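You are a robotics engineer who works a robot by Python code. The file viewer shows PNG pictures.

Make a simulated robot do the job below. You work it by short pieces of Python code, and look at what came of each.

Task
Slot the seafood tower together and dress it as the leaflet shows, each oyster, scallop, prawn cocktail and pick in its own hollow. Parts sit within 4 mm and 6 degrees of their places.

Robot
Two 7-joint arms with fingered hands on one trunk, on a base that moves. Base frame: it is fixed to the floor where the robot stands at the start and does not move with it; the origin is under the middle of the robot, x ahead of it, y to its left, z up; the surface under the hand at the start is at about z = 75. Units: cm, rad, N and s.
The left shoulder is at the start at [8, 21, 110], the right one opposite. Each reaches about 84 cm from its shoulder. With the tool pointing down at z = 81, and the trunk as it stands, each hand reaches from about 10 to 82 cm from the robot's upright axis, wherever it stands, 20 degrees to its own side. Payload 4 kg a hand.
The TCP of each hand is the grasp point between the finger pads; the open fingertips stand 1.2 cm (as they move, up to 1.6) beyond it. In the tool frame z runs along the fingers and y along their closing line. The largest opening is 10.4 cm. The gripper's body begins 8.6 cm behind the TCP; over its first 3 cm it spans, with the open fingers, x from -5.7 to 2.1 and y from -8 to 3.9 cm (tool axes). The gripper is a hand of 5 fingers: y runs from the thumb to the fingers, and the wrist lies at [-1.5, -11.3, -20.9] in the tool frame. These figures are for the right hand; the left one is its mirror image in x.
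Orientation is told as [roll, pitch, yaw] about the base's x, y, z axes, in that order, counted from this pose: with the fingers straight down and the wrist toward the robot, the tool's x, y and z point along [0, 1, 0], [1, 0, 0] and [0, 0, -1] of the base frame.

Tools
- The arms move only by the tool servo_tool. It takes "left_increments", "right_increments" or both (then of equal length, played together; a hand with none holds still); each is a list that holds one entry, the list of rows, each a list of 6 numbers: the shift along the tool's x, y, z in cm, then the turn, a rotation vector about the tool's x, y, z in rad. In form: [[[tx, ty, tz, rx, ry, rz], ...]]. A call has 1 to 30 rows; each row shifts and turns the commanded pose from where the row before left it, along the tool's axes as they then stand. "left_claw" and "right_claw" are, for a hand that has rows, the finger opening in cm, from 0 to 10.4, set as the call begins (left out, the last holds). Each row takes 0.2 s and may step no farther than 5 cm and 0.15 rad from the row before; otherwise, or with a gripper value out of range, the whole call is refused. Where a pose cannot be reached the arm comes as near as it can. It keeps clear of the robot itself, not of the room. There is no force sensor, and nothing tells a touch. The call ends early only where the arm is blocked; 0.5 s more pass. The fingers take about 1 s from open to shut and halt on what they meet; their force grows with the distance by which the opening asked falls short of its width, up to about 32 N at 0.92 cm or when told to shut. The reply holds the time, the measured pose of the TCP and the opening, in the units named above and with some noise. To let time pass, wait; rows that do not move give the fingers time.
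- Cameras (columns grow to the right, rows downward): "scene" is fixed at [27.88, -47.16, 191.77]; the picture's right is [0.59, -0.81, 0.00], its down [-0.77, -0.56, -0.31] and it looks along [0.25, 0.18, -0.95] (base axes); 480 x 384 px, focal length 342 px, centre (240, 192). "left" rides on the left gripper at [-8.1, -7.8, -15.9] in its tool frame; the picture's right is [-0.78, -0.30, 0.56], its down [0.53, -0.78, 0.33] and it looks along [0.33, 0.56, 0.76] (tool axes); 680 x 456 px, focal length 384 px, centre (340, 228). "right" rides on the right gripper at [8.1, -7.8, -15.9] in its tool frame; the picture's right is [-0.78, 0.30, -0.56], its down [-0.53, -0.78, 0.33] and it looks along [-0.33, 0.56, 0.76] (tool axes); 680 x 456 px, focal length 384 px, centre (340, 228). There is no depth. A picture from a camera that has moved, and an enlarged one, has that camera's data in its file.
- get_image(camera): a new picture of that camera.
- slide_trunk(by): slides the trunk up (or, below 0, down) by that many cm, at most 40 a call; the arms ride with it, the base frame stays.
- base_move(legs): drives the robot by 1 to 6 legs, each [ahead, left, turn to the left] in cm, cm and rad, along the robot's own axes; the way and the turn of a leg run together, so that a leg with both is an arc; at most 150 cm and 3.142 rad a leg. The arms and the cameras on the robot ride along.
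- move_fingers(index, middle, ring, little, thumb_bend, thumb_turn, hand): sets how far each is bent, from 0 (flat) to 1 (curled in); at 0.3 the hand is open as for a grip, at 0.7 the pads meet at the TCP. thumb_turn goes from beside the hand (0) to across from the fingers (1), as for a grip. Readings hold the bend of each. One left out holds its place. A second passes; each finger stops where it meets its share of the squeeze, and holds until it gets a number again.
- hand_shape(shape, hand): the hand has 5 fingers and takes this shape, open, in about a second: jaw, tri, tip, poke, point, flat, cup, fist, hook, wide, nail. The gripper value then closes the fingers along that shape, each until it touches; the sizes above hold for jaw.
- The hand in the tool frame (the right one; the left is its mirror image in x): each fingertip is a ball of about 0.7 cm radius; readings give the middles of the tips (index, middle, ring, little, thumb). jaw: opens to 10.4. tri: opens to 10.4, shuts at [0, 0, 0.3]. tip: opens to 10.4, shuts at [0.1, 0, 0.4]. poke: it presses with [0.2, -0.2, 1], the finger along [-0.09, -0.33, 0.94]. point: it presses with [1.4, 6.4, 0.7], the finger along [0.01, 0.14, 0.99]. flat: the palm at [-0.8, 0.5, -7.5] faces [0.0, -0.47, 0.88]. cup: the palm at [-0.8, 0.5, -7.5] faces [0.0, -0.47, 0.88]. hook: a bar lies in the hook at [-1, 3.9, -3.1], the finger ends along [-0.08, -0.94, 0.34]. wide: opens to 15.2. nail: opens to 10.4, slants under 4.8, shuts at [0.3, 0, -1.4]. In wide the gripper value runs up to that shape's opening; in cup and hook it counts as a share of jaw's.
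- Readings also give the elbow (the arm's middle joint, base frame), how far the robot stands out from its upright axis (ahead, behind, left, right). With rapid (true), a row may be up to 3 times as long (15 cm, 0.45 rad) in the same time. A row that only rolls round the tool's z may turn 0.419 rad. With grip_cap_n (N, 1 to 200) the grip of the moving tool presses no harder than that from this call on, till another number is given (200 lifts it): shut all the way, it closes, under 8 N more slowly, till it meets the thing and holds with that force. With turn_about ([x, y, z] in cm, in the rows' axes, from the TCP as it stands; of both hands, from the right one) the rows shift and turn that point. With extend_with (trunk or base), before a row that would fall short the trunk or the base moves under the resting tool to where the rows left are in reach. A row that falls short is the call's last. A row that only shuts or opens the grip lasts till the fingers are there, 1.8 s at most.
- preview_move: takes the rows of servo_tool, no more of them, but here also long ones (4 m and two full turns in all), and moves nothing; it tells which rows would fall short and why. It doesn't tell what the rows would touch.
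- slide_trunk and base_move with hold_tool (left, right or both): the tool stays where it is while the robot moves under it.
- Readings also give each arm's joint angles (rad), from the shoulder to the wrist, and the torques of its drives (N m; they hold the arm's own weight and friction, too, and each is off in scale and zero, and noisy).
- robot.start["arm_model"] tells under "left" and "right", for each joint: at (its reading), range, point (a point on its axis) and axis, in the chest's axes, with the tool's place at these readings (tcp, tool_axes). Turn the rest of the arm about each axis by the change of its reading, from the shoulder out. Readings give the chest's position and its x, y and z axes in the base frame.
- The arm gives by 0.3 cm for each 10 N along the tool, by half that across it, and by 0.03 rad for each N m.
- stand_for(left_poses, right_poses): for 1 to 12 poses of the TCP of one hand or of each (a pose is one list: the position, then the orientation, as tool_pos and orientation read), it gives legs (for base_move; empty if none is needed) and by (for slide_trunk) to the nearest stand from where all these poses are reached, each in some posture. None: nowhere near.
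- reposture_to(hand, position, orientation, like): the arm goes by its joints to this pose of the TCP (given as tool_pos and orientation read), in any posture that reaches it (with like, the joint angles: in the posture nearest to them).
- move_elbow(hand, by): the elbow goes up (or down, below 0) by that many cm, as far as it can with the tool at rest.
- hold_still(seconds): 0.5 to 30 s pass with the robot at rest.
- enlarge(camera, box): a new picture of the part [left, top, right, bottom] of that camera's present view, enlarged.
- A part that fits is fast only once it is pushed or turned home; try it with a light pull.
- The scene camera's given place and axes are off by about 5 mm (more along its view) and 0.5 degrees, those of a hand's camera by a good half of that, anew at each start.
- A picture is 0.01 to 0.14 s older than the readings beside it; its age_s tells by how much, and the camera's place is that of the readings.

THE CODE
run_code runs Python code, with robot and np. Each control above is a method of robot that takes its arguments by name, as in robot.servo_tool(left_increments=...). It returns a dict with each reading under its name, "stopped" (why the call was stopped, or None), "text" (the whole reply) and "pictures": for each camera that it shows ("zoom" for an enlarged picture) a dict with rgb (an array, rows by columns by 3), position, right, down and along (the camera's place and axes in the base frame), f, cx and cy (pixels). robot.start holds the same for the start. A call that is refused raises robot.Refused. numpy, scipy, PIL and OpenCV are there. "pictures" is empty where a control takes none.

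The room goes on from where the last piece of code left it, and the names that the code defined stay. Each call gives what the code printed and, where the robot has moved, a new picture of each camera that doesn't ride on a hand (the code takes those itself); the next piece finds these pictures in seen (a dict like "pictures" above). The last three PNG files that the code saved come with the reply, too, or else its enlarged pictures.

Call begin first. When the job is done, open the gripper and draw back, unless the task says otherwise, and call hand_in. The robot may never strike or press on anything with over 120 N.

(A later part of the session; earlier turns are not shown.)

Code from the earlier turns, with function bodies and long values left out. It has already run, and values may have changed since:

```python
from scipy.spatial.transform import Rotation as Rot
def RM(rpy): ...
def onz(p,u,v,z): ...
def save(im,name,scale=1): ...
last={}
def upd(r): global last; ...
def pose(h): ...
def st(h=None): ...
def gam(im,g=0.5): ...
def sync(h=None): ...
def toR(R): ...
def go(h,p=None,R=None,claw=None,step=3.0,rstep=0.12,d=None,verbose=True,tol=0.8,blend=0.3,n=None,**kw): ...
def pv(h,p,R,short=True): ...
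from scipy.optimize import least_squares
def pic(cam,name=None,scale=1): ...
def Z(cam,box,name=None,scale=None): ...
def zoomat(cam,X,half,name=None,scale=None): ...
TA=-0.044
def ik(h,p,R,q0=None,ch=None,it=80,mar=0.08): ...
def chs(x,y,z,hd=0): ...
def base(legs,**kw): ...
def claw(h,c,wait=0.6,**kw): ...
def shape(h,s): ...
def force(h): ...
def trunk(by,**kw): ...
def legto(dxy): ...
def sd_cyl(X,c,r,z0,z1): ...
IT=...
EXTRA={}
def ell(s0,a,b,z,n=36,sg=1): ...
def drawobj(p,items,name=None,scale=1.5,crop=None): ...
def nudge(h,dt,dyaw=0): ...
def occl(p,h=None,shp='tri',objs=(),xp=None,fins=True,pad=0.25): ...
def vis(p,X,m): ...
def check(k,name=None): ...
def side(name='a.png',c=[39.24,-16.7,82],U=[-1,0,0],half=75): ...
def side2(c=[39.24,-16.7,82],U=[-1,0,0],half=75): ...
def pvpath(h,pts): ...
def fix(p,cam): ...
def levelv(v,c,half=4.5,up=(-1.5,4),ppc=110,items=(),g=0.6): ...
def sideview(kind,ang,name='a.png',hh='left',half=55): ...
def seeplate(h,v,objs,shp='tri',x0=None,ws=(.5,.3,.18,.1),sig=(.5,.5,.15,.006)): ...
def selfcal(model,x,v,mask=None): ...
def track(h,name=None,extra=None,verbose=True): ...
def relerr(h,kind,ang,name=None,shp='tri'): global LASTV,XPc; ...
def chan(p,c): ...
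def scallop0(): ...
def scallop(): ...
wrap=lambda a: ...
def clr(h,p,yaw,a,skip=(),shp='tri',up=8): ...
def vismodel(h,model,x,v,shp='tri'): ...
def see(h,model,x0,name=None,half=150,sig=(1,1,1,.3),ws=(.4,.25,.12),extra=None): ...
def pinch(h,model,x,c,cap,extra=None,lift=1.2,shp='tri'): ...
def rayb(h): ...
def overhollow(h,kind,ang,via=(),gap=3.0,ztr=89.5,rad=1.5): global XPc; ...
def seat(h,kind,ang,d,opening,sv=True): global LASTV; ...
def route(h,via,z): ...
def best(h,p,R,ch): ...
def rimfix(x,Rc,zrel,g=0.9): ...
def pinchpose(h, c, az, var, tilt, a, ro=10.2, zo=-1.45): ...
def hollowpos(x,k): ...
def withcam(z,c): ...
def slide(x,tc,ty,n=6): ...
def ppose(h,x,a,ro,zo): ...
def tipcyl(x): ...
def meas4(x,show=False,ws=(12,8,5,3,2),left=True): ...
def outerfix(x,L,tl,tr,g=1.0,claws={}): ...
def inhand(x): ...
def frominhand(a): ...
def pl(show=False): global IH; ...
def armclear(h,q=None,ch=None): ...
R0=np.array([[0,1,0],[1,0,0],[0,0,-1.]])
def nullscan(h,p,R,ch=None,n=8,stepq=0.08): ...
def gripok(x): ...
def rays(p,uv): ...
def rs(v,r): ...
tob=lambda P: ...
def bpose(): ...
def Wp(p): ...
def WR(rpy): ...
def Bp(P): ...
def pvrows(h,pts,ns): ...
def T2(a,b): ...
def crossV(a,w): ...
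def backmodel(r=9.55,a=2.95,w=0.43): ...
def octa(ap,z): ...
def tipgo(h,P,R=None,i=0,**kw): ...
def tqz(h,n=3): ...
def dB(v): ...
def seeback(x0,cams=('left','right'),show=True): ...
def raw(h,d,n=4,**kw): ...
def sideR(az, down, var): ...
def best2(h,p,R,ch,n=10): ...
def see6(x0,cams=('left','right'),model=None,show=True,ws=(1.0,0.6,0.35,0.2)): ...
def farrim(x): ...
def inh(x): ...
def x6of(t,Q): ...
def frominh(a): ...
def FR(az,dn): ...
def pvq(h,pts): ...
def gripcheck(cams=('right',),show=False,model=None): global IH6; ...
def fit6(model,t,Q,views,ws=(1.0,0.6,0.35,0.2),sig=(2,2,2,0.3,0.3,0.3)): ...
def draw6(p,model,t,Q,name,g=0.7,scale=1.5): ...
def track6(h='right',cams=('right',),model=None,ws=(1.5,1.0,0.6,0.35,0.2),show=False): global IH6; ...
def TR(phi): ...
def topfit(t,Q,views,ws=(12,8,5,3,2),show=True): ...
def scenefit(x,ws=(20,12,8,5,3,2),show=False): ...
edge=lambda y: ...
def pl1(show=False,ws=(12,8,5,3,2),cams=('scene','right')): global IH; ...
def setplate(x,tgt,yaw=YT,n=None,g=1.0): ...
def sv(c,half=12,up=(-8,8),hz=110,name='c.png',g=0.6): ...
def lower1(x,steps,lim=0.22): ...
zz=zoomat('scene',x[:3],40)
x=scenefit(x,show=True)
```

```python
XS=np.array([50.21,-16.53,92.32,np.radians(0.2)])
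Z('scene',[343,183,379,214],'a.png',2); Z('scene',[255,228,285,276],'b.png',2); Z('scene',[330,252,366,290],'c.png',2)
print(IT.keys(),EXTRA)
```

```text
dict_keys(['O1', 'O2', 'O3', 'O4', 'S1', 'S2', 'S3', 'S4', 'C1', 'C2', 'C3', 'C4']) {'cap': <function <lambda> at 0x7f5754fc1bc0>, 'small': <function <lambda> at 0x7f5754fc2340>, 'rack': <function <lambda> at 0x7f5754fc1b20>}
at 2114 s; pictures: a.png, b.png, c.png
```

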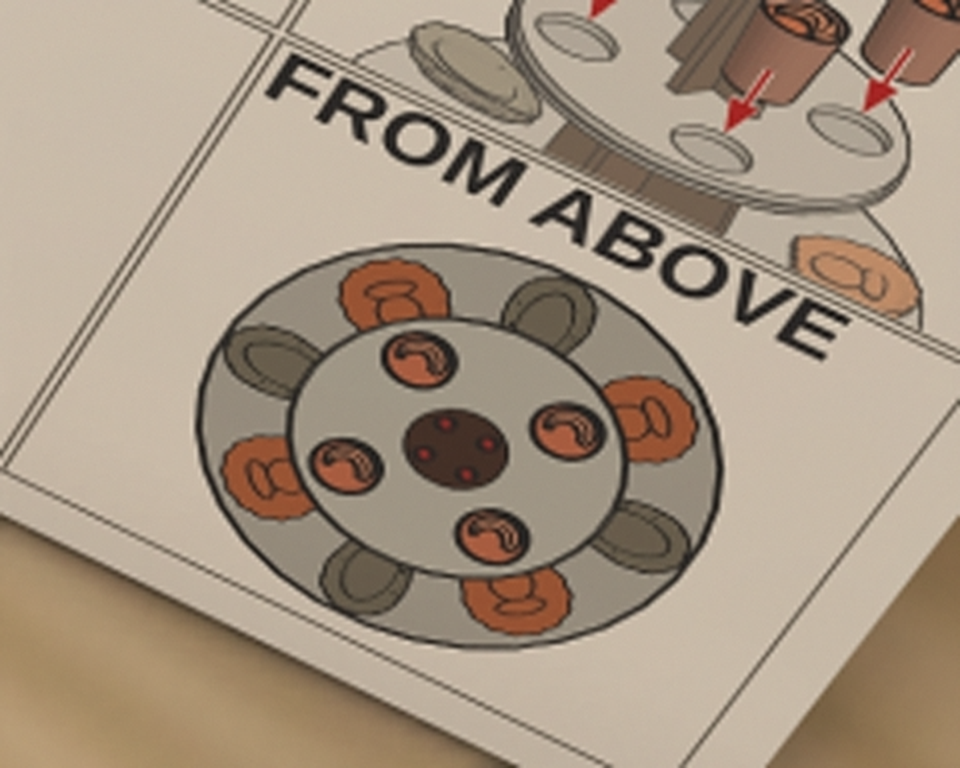

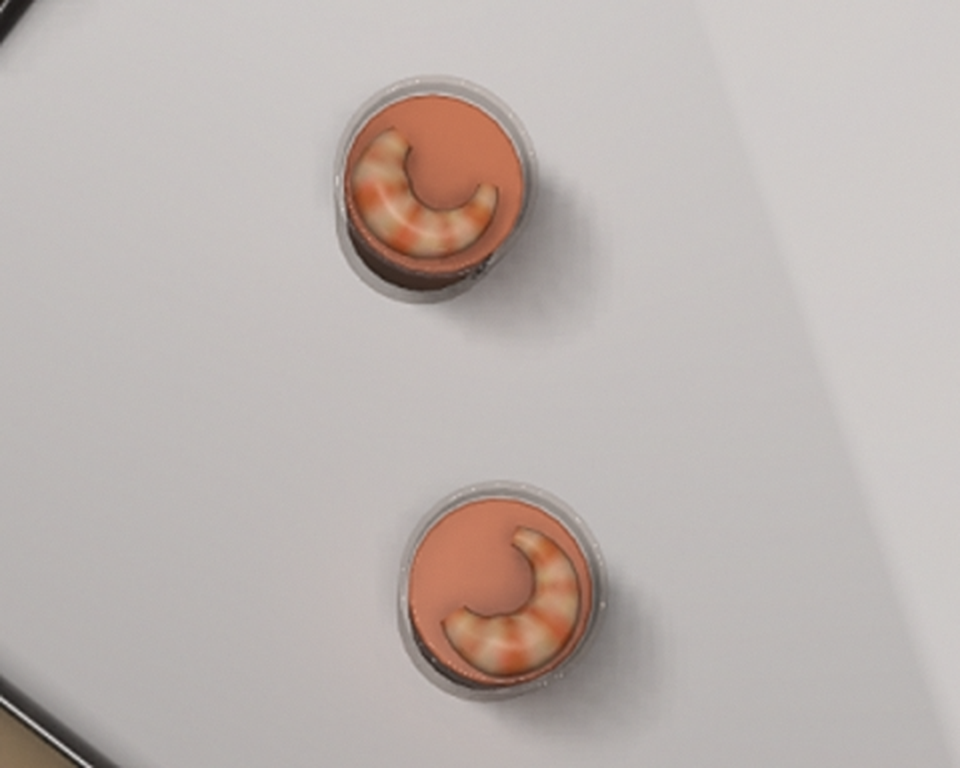

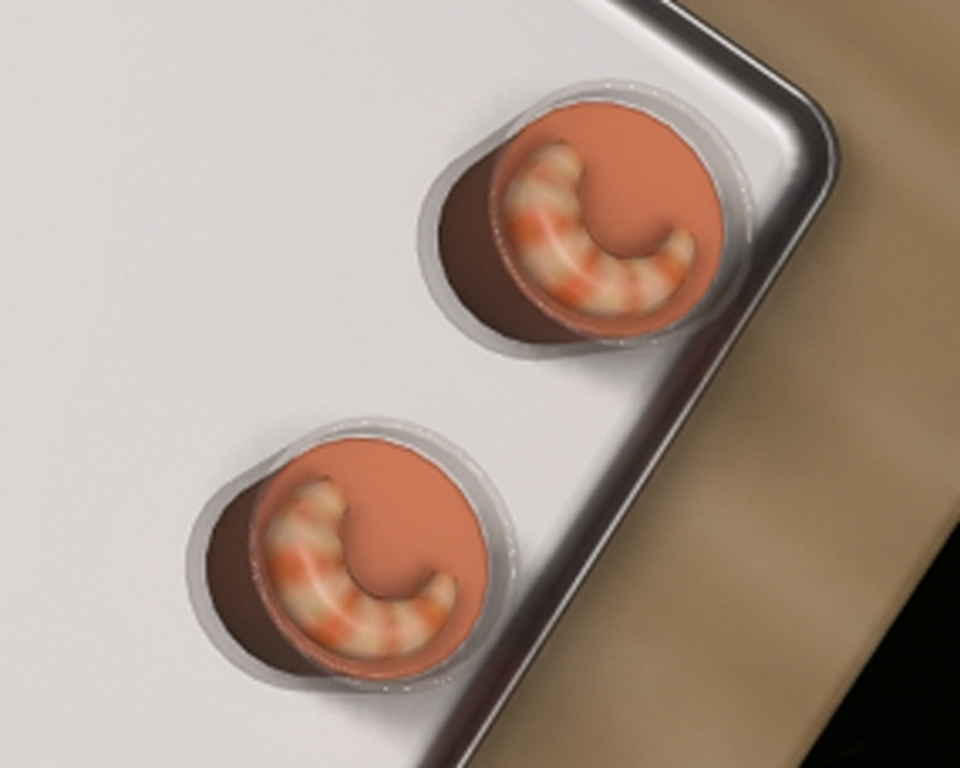

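```python
EXTRA['small']=lambda X: sd_cyl(X,XS[:2],9.7,91.4,92.35)
go('right',d=[-8,-6,8]); go('left',d=[-6,6,14])
def repo(h,p,R,like):
    q=ik(h,p,toR(R),like); print(q[0],round(q[1],4),round(q[2],2),q[3][3])
    upd(robot.reposture_to(hand=h,position=[float(v) for v in p],orientation=[float(v) for v in Rot.from_matrix(toR(R)@R0.T).as_euler('xyz')],like=[float(v) for v in q[0]])); sync(h); st(h)
base(legto([-14,-4]))
repo('right',Wp([48,-28,100]),WR([0,0,0.8]),[1.1,0.8,-1.0,1.9,1.0,-1.5,-0.3])
repo('left',Wp([46,30,108]),WR([0,0,-0.5]),[1.2,0.9,-1.14,1.98,1.07,-1.5,-0.08])
print(TA, last['chest position'])
```

```text
right at [ 23.7  -22.79 100.13] err [ 0.1  -0.42 -0.18] rerr [ 0.16  0.1  -0.  ] open 2.58
left at [ 27.14  14.02 109.22] err [-0.06 -0.08  0.18] rerr [ 0.21  0.27 -0.22] open 0.47
base [-34.17, -16.26, 0.027] [-33.8, -16.05, 127.24]
[ 1.26  1.04 -1.3   1.66  1.38 -1.29 -0.56] 0.0 0.67 [-19.09 -61.61 111.77]
right pos [14.55, -42.99, 99.95] rpy [0.0, 0.001, 0.831] open 2.57 q [1.257, 1.028, -1.279, 1.67, 1.37, -1.316, -0.557] elb [-19.29, -61.57, 111.31]
[ 1.36  1.21 -1.21  1.87  1.37 -1.36 -0.1 ] 0.0 0.73 [-22.9   32.96 115.81]
left pos [10.89, 15.1, 108.01] rpy [-0.003, 0.0, -0.472] open 0.47 q [1.365, 1.204, -1.194, 1.873, 1.374, -1.377, -0.105] elb [-23.3, 32.82, 115.61]
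-0.044 [-33.85, -16.08, 127.05]
at 2126 s; pictures: scene
```

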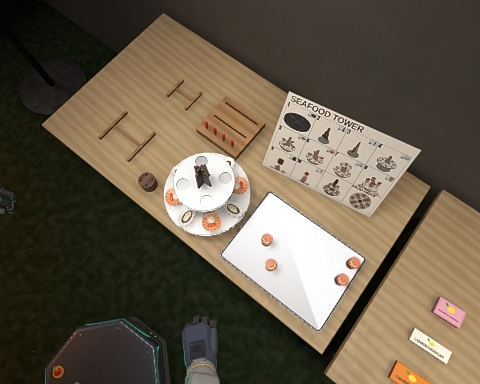

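```python
go('left',d=[0,0,5]); shape('right','tri'); claw('right',7,wait=0,grip_cap_n=12)
base([[0,0,float(-bpose()[2])]]); b=bpose(); base(legto([2-b[0],-16.5-b[1]]))
trunk(-13)
go('right',[49.1,-42.0,86],RM([0,0,np.radians(45)])); upd(robot.hold_still(seconds=0.5))
v1=zoomat('right',[49.1,-42,78],110,'a.png')
go('right',[44.1,-38.0,86],RM([0,-0.35,np.radians(20)])); upd(robot.hold_still(seconds=0.5))
v2=zoomat('right',[49.1,-42,78],90,'b.png')
print(v1['position'],v2['position']); st()
```

```text
left at [ 10.74  14.96 113.3 ] err [-0.15 -0.14  0.29] rerr [0.03 0.05 0.  ] open 0.47
right open 6.93 [0.43, 0.42, 0.95, 0.96, 0.44, 0.99] [[0.9, 4.2, 0.39], [-0.91, 4.36, 0.37], [-2.54, -0.69, -5.47], [-3.55, -0.91, -6.21], [-0.05, -4.22, 0.25]]
base [-34.18, -16.39, -0.007] [-33.64, -16.1, 127.09]
base [1.24, -16.53, -0.0] [1.77, -16.04, 126.86]
right at [ 49.07 -42.    86.25] err [-0.03  0.    0.25] rerr [0.04 0.04 0.03] open 6.89
right at [ 43.98 -37.99  86.12] err [-0.12  0.01  0.12] rerr [-0.2  -0.07 -0.08] open 6.89
[ 38.12 -41.67 101.83] [ 29.61 -34.63  98.14]
left pos [46.93, 14.12, 100.13] rpy [-0.002, 0.0, -0.492] open 0.47 q [1.316, 1.314, -1.072, 1.843, 1.473, -1.464, -0.059] elb [15.0, 33.08, 105.5]
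right pos [44.0, -37.99, 86.13] rpy [-0.006, -0.35, 0.351] open 6.89 q [1.834, 0.829, -1.897, 2.211, 0.714, -0.792, 0.091] elb [1.59, -58.57, 94.09]
at 2139 s; pictures: scene, a.png, b.png
```

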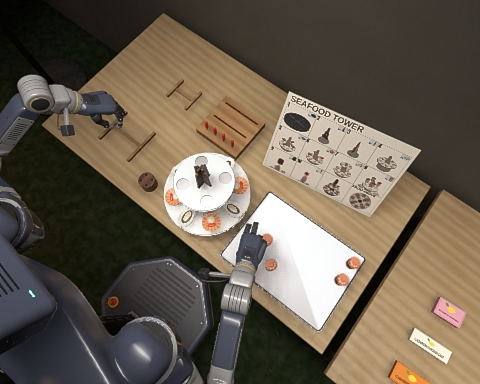

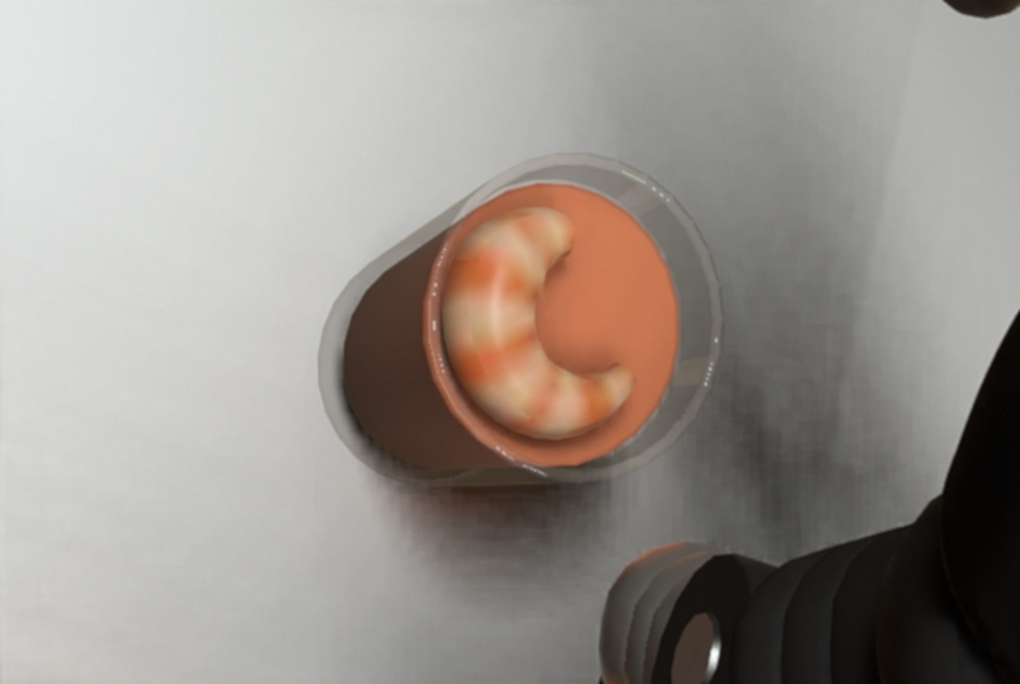

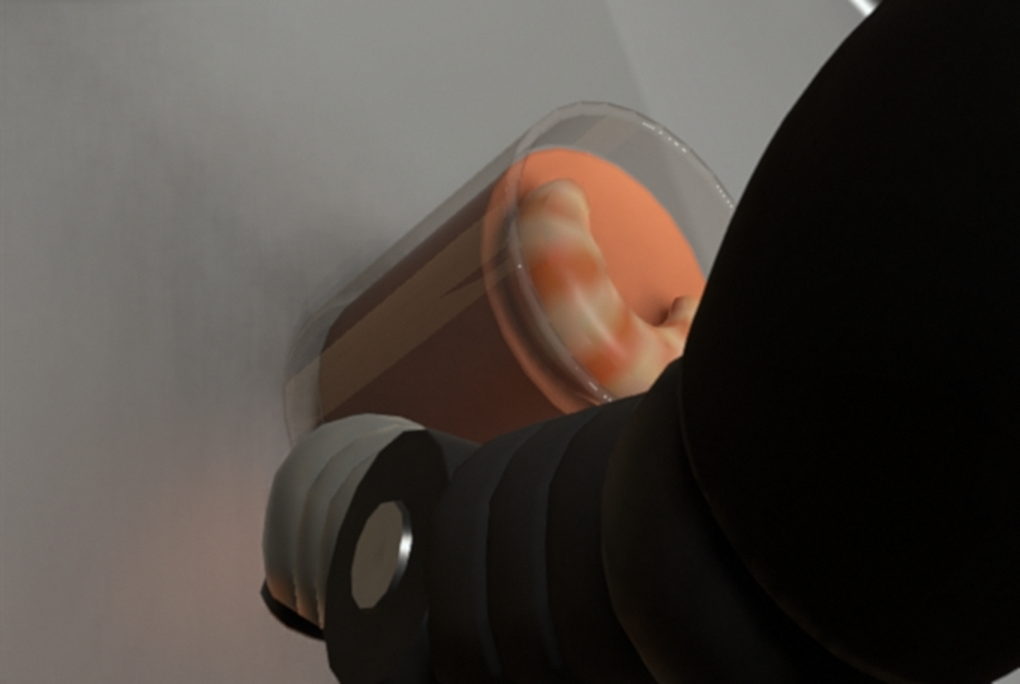

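```python
D1={'ft':[(680,325),(670,270),(640,228),(600,196),(550,184),(500,195),(460,222),(432,270),(422,325),(432,385),(462,430),(505,458),(550,467),(600,457),(645,425),(672,378)],
'fb':[(343,370),(350,320),(372,288),(352,415),(378,448),(410,466)],'gb':[(318,365),(326,318),(350,280),(328,415),(355,455),(400,482)],
'gt':[(723,320),(712,255),(680,203),(635,168),(575,152),(520,165),(712,380),(680,432),(630,470),(580,482)]}
D2={'ft':[(560,148),(520,162),(492,198),(482,250),(495,310),(525,365),(565,413),(610,160),(660,200),(700,258)],'gt':[(590,100),(545,115),(650,120),(700,168),(730,205)],'gb':[(285,395),(290,360),(293,440)],'fb':[(317,385),(322,345),(324,420)]}
ks=['ft','fb','gb','gt']
def rs(v):
    out=[]
    for view,D,c in ((v1,D1,v[0:2]),(v2,D2,v[2:4])):
        for i,k in enumerate(ks):
            r,z=v[4+2*i:6+2*i]
            out+=[np.linalg.norm(onz(view,u/1.5,w/1.5,75.3+z)[:2]-c)-r for u,w in D[k]]
    return np.r_[np.array(out)/0.02,(v[0:2]-v[2:4])/0.12,v[9]/0.02]
s=least_squares(rs,[49.1,-42,49.1,-42,1.85,4.2,1.6,.5,1.85,0,2.15,5]); print(s.x,np.abs(s.fun).mean()*0.02)
gp=s.x[4:]
def glassmodel(x=None,v=None):
    # circles in the glass frame (origin at its foot); only arcs that are outlines for view v
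    M=[(*ell(0,gp[0],gp[0],gp[1],48),'o'),(*ell(0,gp[2],gp[2],gp[3],48),'g'),(*ell(0,gp[4],gp[4],0,48),'g'),(*ell(0,gp[6],gp[6],gp[7],48),'g')]
    return M
xg=np.array([*s.x[:2],75.3,0]); drawobj(v1,[(glassmodel(),xg)],'a.png'); drawobj(v2,[(glassmodel(),np.array([*s.x[2:4],75.3,0]))],'b.png')
zs=zoomat('scene',[55.6,-69,78],18); drawobj(zs,[(glassmodel(),np.array([59.0,-69.1,75.3,0])),(glassmodel(),np.array([52.3,-68.7,75.3,0]))],'c.png',2)
```

```text
[ 49.06 -41.94  49.25 -42.13   1.88   4.32   1.6    0.44   1.8    0.01   2.12   5.05] 0.02267257066753517
at 2139 s; pictures: a.png, b.png, c.png
```

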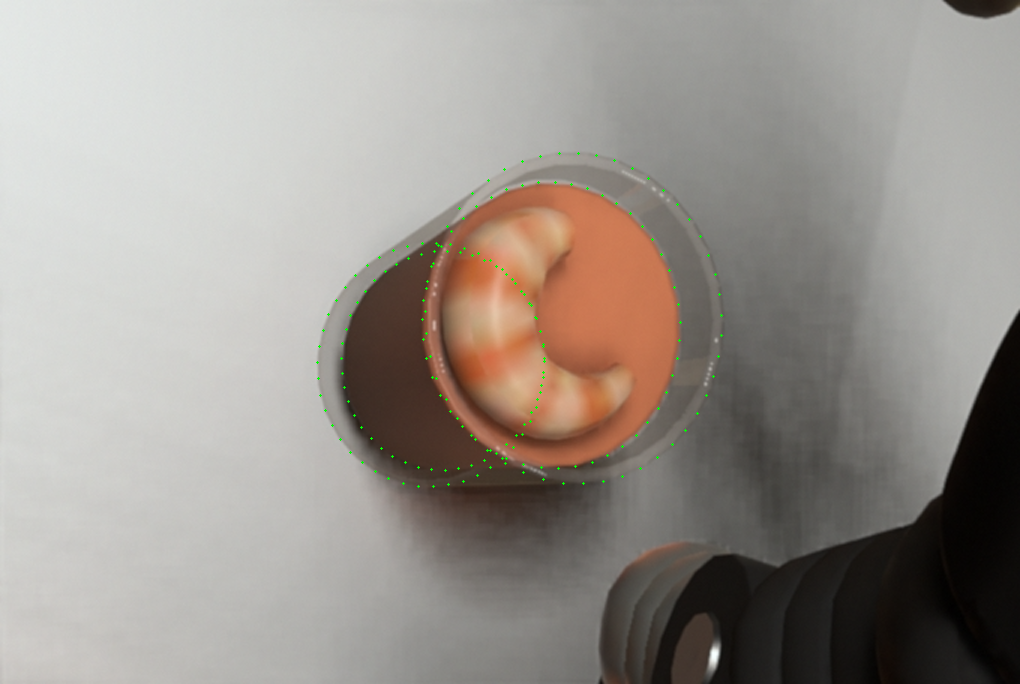

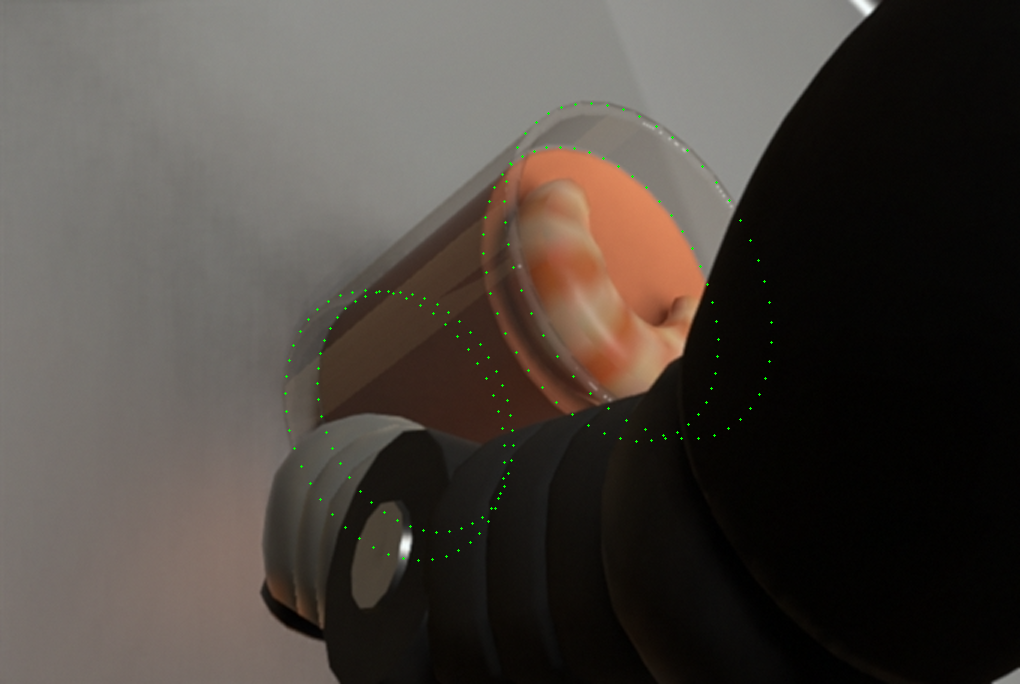

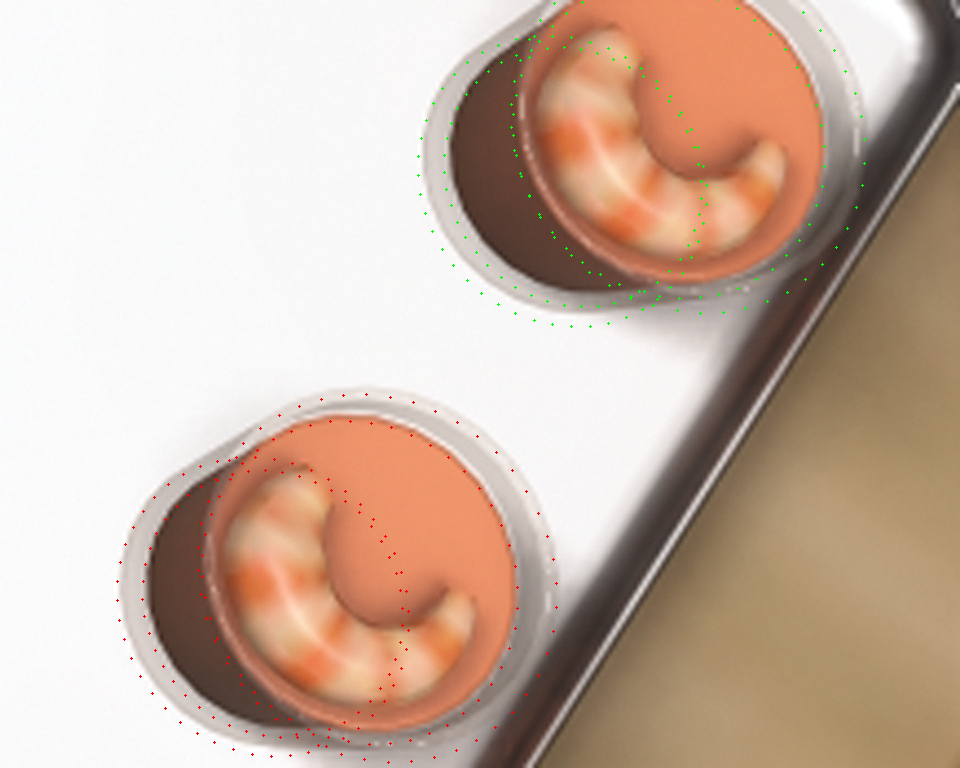

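```python
def holS(a): a=np.radians(a)+XS[3]; return np.array([XS[0]+6.61*np.cos(a),XS[1]+6.61*np.sin(a),XS[2]])
for a in (45,315,135,225):
    H=holS(a); print(a,H,[(y,clr('right',H+[0,0,3.15],y,3.6,skip=('small',))[0]) for y in (-30,-15,0,20,45,70,90,105,120)])
for k in ('C1','C2','C3','C4'):
    c=IT[k]; print(k,c,[(y,clr('right',[c[0],c[1],78.95],y,4.0,skip=(k,))[0]) for y in (-30,0,20,45,70,90,105,120)])
for a,ys in ((45,(-30,0,90,120)),(315,(20,45)),(135,(20,45)),(225,(-30,0,90,120))):
    for y in ys:
        r=best2('right',holS(a)+[0,0,3.15],RM([0,0,np.radians(y)]),chs(2,-16.5,123.5),n=0); print(a,y,None if r is None else (r[0],round(r[2],2),r[3][3]))
```

```text
45 [ 54.87 -11.84  92.32] [(-30, 0.42), (-15, 0.55), (0, 1.04), (20, -0.05), (45, 0.18), (70, -0.33), (90, 0.59), (105, 1.42), (120, 2.22)]
315 [ 54.9  -21.19  92.32] [(-30, -0.07), (-15, -0.1), (0, 0.58), (20, 1.67), (45, 3.04), (70, 1.78), (90, 0.43), (105, -0.25), (120, -0.43)]
135 [ 45.52 -11.87  92.32] [(-30, -0.8), (-15, -1.07), (0, -0.82), (20, -0.77), (45, -0.23), (70, 0.43), (90, 0.89), (105, 0.13), (120, -0.49)]
225 [ 45.55 -21.22  92.32] [(-30, 2.34), (-15, 1.35), (0, 0.33), (20, -0.38), (45, -1.16), (70, -1.15), (90, -0.88), (105, -0.76), (120, -0.85)]
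C1 [49.1, -42.0, 80.3, 0] [(-30, 2.58), (0, 2.58), (20, 1.55), (45, 0.89), (70, 1.83), (90, 2.58), (105, 2.58), (120, 2.58)]
C2 [42.9, -47.7, 80.3, 0] [(-30, 2.58), (0, 2.22), (20, 1.25), (45, 0.18), (70, 0.7), (90, 2.31), (105, 2.34), (120, 2.54)]
C3 [59.0, -69.1, 80.3, 0] [(-30, 0.31), (0, -0.67), (20, 0.1), (45, 1.6), (70, 1.69), (90, 1.74), (105, 1.69), (120, 1.62)]
C4 [52.3, -68.7, 80.3, 0] [(-30, -0.23), (0, -1.38), (20, -0.93), (45, 1.2), (70, 1.67), (90, 1.71), (105, 1.67), (120, 1.62)]
45 -30 (array([-1.17,  0.94,  0.83,  1.26, -1.16, -1.47,  0.79]), np.float64(0.73), array([ 17.66, -15.17, 104.75]))
45 0 (array([ 0.13,  1.39, -1.63,  1.47,  0.75, -1.38,  1.44]), np.float64(0.69), array([ 38.99, -43.01, 118.27]))
45 90 (array([ 0.24,  1.24, -1.3 ,  1.1 ,  1.62, -1.19, -0.84]), np.float64(0.59), array([ 36.89, -45.88, 113.34]))
45 120 (array([ 0.05,  1.46, -1.65,  0.71, -0.93,  1.38,  1.6 ]), np.float64(0.69), array([ 39.64, -40.79, 120.41]))
315 20 (array([ 0.56,  1.26, -1.56,  1.68,  0.8 , -1.16,  0.85]), np.float64(0.61), array([ 33.15, -54.15, 114.5 ]))
315 45 (array([ 0.6 ,  1.11, -1.36,  1.58,  1.03, -1.12,  0.11]), np.float64(0.56), array([ 30.78, -54.06, 109.79]))
135 20 (array([ 0.27,  1.34, -1.67,  1.84,  0.7 , -1.34,  1.32]), np.float64(0.67), array([ 37.61, -47.14, 117.07]))
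135 45 (array([ 0.41,  1.07, -1.45,  1.82,  0.77, -1.23,  0.56]), np.float64(0.61), array([ 33.24, -49.64, 109.09]))
225 -30 (array([-1.47,  0.68,  1.04,  1.84, -1.07, -1.58,  0.56]), np.float64(0.79), array([ 10.13, -19.13,  99.62]))
225 0 (array([ 0.47,  1.44, -1.78,  1.99,  0.71, -1.45,  1.64]), np.float64(0.72), array([ 35.66, -52.52, 120.19]))
225 90 (array([ 0.7 ,  1.19, -1.47,  1.64,  1.61, -1.19, -0.74]), np.float64(0.59), array([ 29.81, -56.84, 112.22]))
225 120 (array([ 0.53,  1.46, -1.69,  1.38, -1.02,  1.26,  1.76]), np.float64(0.66), array([ 34.67, -54.14, 120.45]))
at 2139 s; pictures: none, as the robot has not moved
```

```python
def gmodel(t,Q,v,h=None,weak=True):
    d=Q.T@(v['position']-t); az=np.arctan2(d[1],d[0]); M=[]
    def arc(r,z,lo,hi,sg,c,n=72):
        X,N=ell(0,r,r,z,n,sg); cs=np.cos(np.arctan2(X[:,1],X[:,0])-az); k=(cs>=lo)&(cs<=hi); M.append((X[k],N[k],c))
    arc(gp[0],gp[1],-1,0.05,1,'r'); arc(gp[0],gp[1],0.35,0.85,1,'g'); arc(gp[2],gp[3],0.3,1,-1,'g')
    if weak: arc(gp[4],0,0.3,1,-1,'g',48); arc(gp[6],gp[7],-1,-0.1,-1,'g',48)
    if h:
        m=occl(v,h,last[h+'_shape'],fins=False,pad=0.1); M=[(X[k],N[k],c) for X,N,c in M for k in [vis(v,X@Q.T+t,m)]]
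    return [m for m in M if len(m[0])]
def gsee(t,Q=np.eye(3),h='right',cam=None,sig=(1,1,0.05,1e-4,1e-4,1e-4),ws=(0.6,0.35,0.2,0.1),name=None,half=130,v=None):
    cam=cam or h; t=np.array(t,float); v=v or zoomat(cam,t+Q[:,2]*2,half if cam!='scene' else 16)
    M=gmodel(t,Q,v,h); t,Q=fit6(M,t,Q,[v],ws,sig)
    if name: draw6(v,gmodel(t,Q,v,h),t,Q,name,g=0.85,scale=1.5 if cam!='scene' else 2)
    return t,Q,v
def intool(t,v): p,R=v['tcp']; return R.T@(t-p)
GT=np.array([0,0.07,3.65])
def gapproach(k,yaw,z0=75.3):
    t=np.array([*IT[k][:2],z0]); R=RM([0,0,np.radians(yaw)])
    go('right',t+[0,0,GT[2]+6.5],R,claw=6.2); upd(robot.hold_still(seconds=0.5))
    t,Q,v=gsee(t,ws=(0.8,0.5,0.3,0.15)); e=intool(t,v)-GT; print('hover',t,e)
    nudge('right',[e[0],e[1],e[2]-3.2]); t,Q,v=gsee(t); e=intool(t,v)-GT; print('near',t,e)
    if np.abs(e[:2]).max()>0.15: nudge('right',[e[0]*.8,e[1]*.8,0])
    trunk(-e[2]); 
    for i in range(3):
        upd(robot.hold_still(seconds=0.5)); t,Q,v=gsee(t,name='a.png'); e=intool(t,v)-GT; print('at',t,e)
        if np.abs(e).max()<0.13: break
        nudge('right',e*0.8)
    return t
go('right',[49.1,-42.0,88],RM([0,0,np.radians(60)]))
print(pv('right',[49.1,-42.0,85.5],RM([0,0,np.radians(108)])))
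t=gapproach('C1',108); st('right')
```

```text
right at [ 48.89 -41.93  87.99] err [-0.21  0.07 -0.01] rerr [-0.23 -0.06  0.05] open 6.89
True
right at [ 49.15 -41.79  85.73] err [0.05 0.21 0.28] rerr [ 0.36 -0.18  0.17] open 6.13
hover [ 48.93 -41.66  75.27] [0.21 0.15 6.72]
right at [ 49.08 -41.74  82.26] err [0.22 0.18 0.33] rerr [ 0.18 -0.18  0.12] open 6.13
near [ 48.88 -41.64  75.26] [0.18 0.08 3.35]
right at [ 48.81 -41.64  82.11] err [0.11 0.27 0.18] rerr [ 0.18 -0.18  0.12] open 6.13
at [ 48.86 -41.67  75.27] [-0.06  0.01 -0.04]
right pos [48.82, -41.78, 78.88] rpy [-0.004, -0.002, 1.885] open 6.13 q [0.927, 1.251, -1.51, 1.161, 1.901, -1.557, -1.682] elb [24.46, -61.31, 101.5]
at 2146 s; pictures: scene, a.png
```

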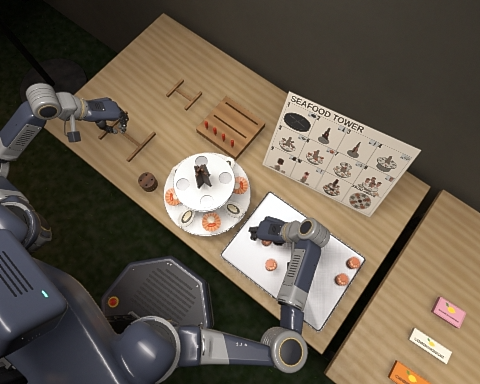

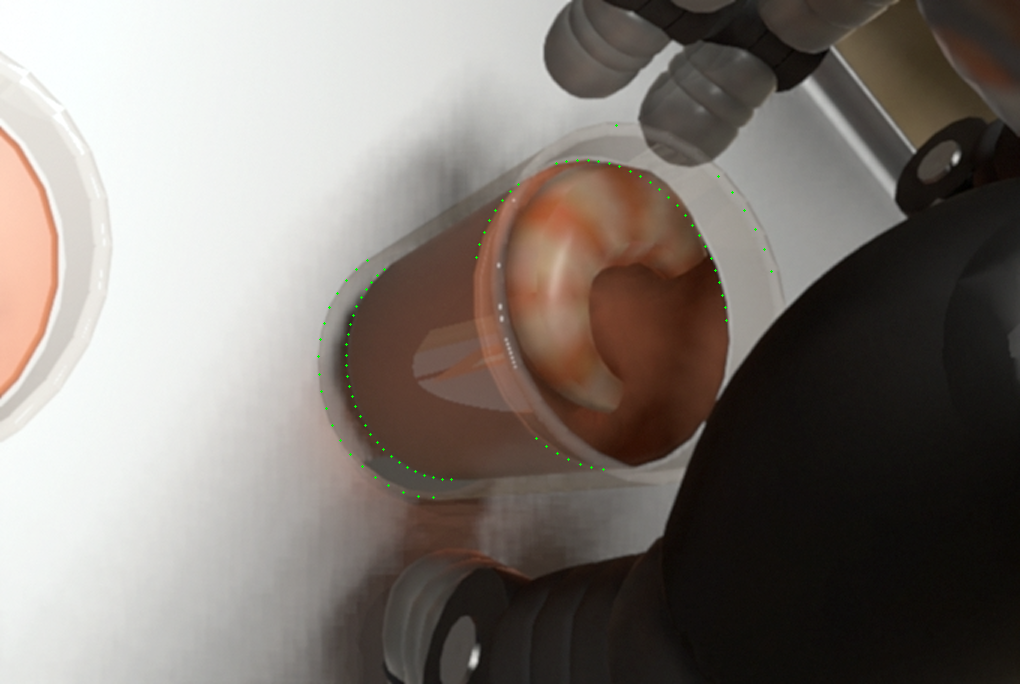

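```python
GH={}
def gtrack(name=None,verbose=True,sig=(.3,.3,.12,.06,.06,1e-4)):
    p,R=pose('right'); v=zoomat('right',p,130); p,R=v['tcp']
    t,Q,v=gsee(p+R@GH['o'],R@GH['R'],sig=sig,ws=(0.4,0.2,0.1),name=name,v=v)
    o=R.T@(t-p); ax=R.T@Q[:,2]
    if verbose: print('  glass foot',t,'in tool',o,'tilt',np.degrees(Q[:2,2]).round(1),'open',last['right_opening'])
    return t,Q,v
def gpinch(t,c=3.1,cap=10):
    claw('right',4.6,wait=0.5); claw('right',c,wait=1.2,grip_cap_n=cap)
    t,Q,v=gsee(t,sig=(1,1,.05,.05,.05,1e-4),name='b.png'); p,R=v['tcp']; GH['o']=R.T@(t-p); GH['R']=R.T@Q; print('gripped',t,GH['o'],np.degrees(Q[:2,2]).round(1))
    trunk(1.2); upd(robot.hold_still(seconds=0.5)); gtrack()
    upd(robot.hold_still(seconds=2.0)); return gtrack('a.png')
t,Q,v=gpinch(t)
```

```text
right open 4.55 [0.52, 0.53, 0.95, 0.96, 0.52, 1.0] [[0.87, 2.96, 0.35], [-0.9, 3.03, 0.39], [-2.54, -0.69, -5.47], [-3.6, -0.8, -6.3], [0.05, -3.13, 0.27]]
right open 3.32 [0.57, 0.58, 1.0, 1.0, 0.57, 1.0] [[0.9, 2.37, 0.41], [-0.88, 2.33, 0.39], [-2.48, -0.48, -6.51], [-3.72, -0.55, -6.99], [0.02, -2.52, 0.36]]
gripped [ 49.04 -41.91  75.28] [-0.08  0.01  3.47] [-0.  -1.8]
  glass foot [ 48.81 -41.59  76.7 ] in tool [0.   0.21 3.43] tilt [0.  0.2] open 3.19
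  glass foot [ 48.78 -41.68  76.66] in tool [0.06 0.14 3.47] tilt [0.  2.2] open 3.2
at 2154 s; pictures: scene, b.png, a.png
```

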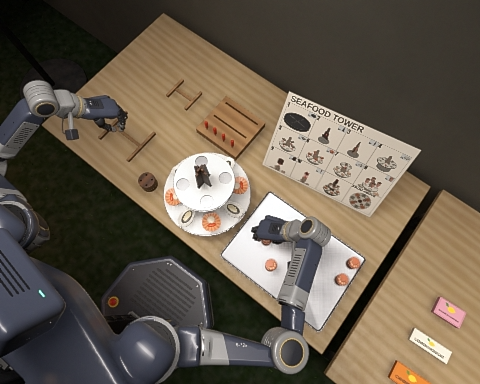

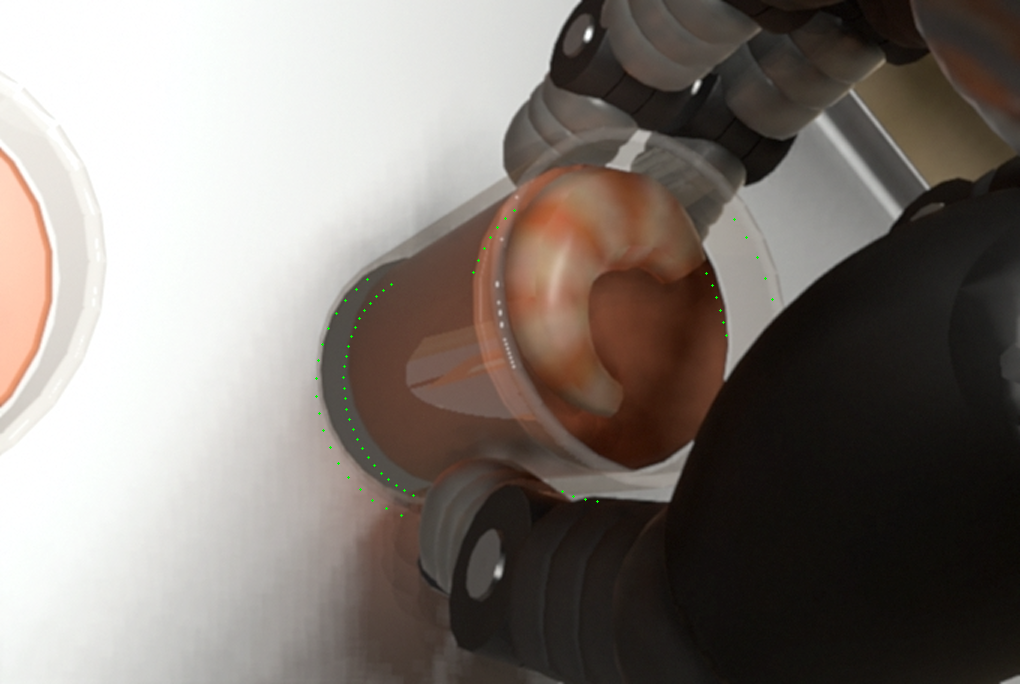

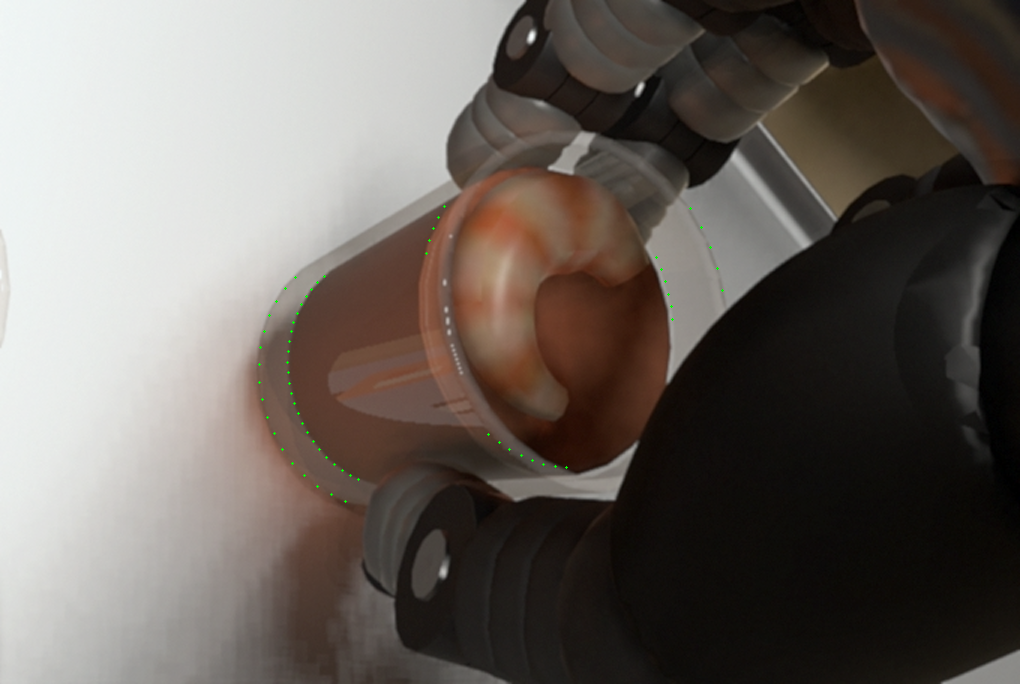

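```python
def gmodel(t,Q,v,h=None,weak=True):
    d=Q.T@(v['position']-t); az=np.arctan2(d[1],d[0]); M=[]
    def arc(r,z,lo,hi,sg,c,n=72):
        X,N=ell(0,r,r,z,n,sg); cs=np.cos(np.arctan2(X[:,1],X[:,0])-az); k=(cs>=lo)&(cs<=hi); M.append((X[k],N[k],c))
    arc(gp[0],gp[1],-1,0.05,1,'r'); arc(gp[0],gp[1],0.35,0.85,1,'g'); arc(gp[2],gp[3],0.3,1,-1,'r' if False else 'g')
    if weak: arc(gp[4],0,0.3,1,-1,'g',48); arc(gp[6],gp[7],-1,-0.1,-1,'g',48)
    if h:
        m=occl(v,h,last[h+'_shape'],fins=False,pad=-0.42); M=[(X[k],N[k],c) for X,N,c in M for k in [vis(v,X@Q.T+t,m)]]
    return [m for m in M if len(m[0])]
claw('right',2.6,wait=1.0,grip_cap_n=10); t,Q,v=gtrack('a.png')
upd(robot.hold_still(seconds=2.0)); t,Q,v=gtrack()
for dz in (7,10,11): trunk(dz)
t,Q,v=gtrack(); print(last['chest position'],pose('left')[0])
H=holS(45); R=RM([0,0,np.radians(110.5)])
print(pv('right',H+[0,0,15.5],R))
```

```text
right open 3.18 [0.58, 0.58, 1.0, 1.0, 0.57, 1.0] [[0.9, 2.37, 0.41], [-0.92, 2.19, 0.41], [-2.5, -0.44, -6.49], [-3.78, -0.59, -6.94], [0.0, -2.5, 0.31]]
  glass foot [ 48.82 -41.56  76.53] in tool [-0.01  0.24  3.6 ] tilt [0.  0.6] open 3.18
  glass foot [ 48.82 -41.56  76.53] in tool [-0.01  0.24  3.6 ] tilt [0.  0.6] open 3.18
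  glass foot [ 48.87 -41.53 104.22] in tool [-0.02  0.3   3.66] tilt [0.  0.2] open 2.98
[1.71, -16.1, 139.65] [ 47.09  14.16 125.84]
True
at 2162 s; pictures: scene, a.png
```

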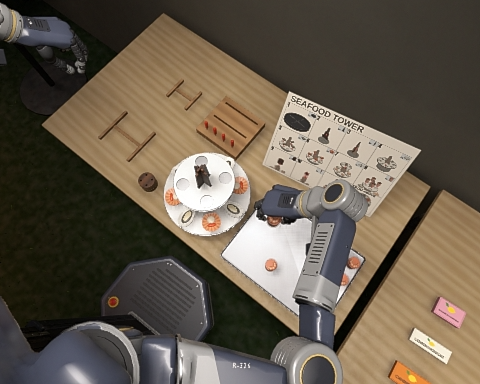

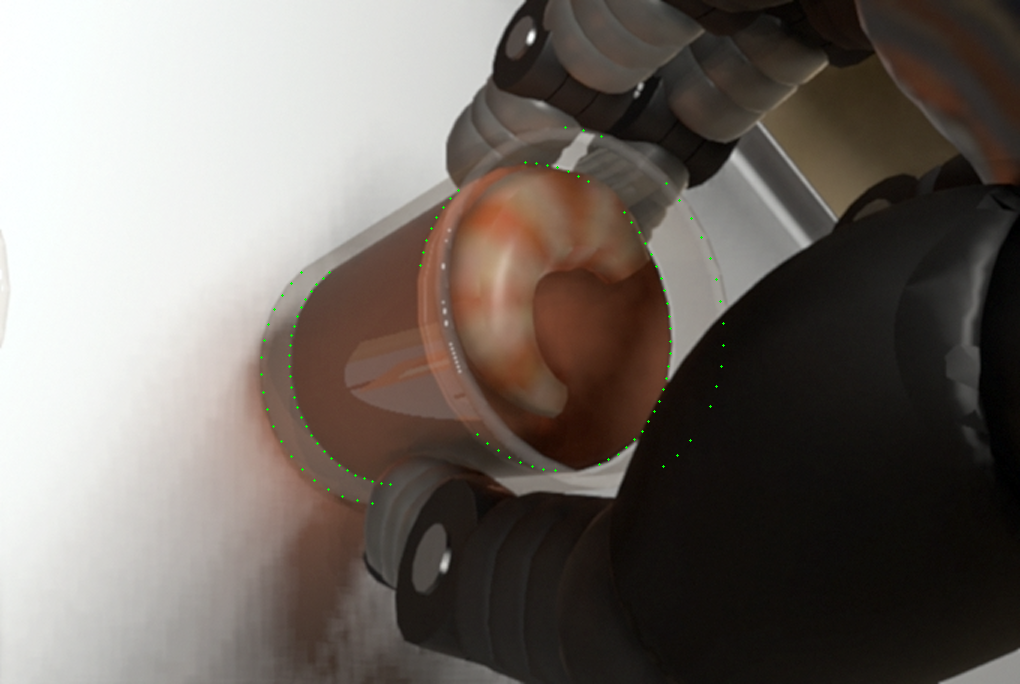

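```python
def gtrack(name=None,verbose=True,sig=(.3,.3,.12,1e-4,.06,.06)):
    p,R=pose('right'); v=zoomat('right',p,130); p,R=v['tcp']
    t,Q,v=gsee(p+R@GH['o'],R@GH['R'],sig=sig,ws=(0.4,0.2,0.1),name=name,v=v)
    o=R.T@(t-p)
    if verbose: print('  glass foot',t,'in tool',o,'tilt',np.degrees(Q[:2,2]).round(1),'open',last['right_opening'],[last['right_fingertips'][i] for i in (0,1,4)])
    return t,Q,v
GH['R']=pose('right')[1].T
t,Q,v=gtrack('a.png')
go('right',H+[0.3,0.3,15.8],R,step=2); upd(robot.hold_still(seconds=0.5))
t,Q,v=gtrack('b.png'); pic('right','c.png',1.5)
```

```text
glass foot [ 48.93 -41.54 104.25] in tool [-0.07  0.27  3.64] tilt [-1.2  0.1] open 2.98 [[0.9, 2.37, 0.41], [-0.88, 2.29, 0.42], [0.13, -2.38, 0.32]]
right at [ 55.35 -11.32 108.41] err [0.18 0.22 0.29] rerr [ 0.03 -0.42  0.25] open 2.98
  glass foot [ 55.37 -11.01 104.74] in tool [-0.11  0.26  3.66] tilt [-1.4  0.6] open 2.98 [[0.9, 2.37, 0.41], [-0.88, 2.29, 0.42], [0.01, -2.42, 0.29]]
at 2167 s; pictures: scene, a.png, b.png, c.png
```

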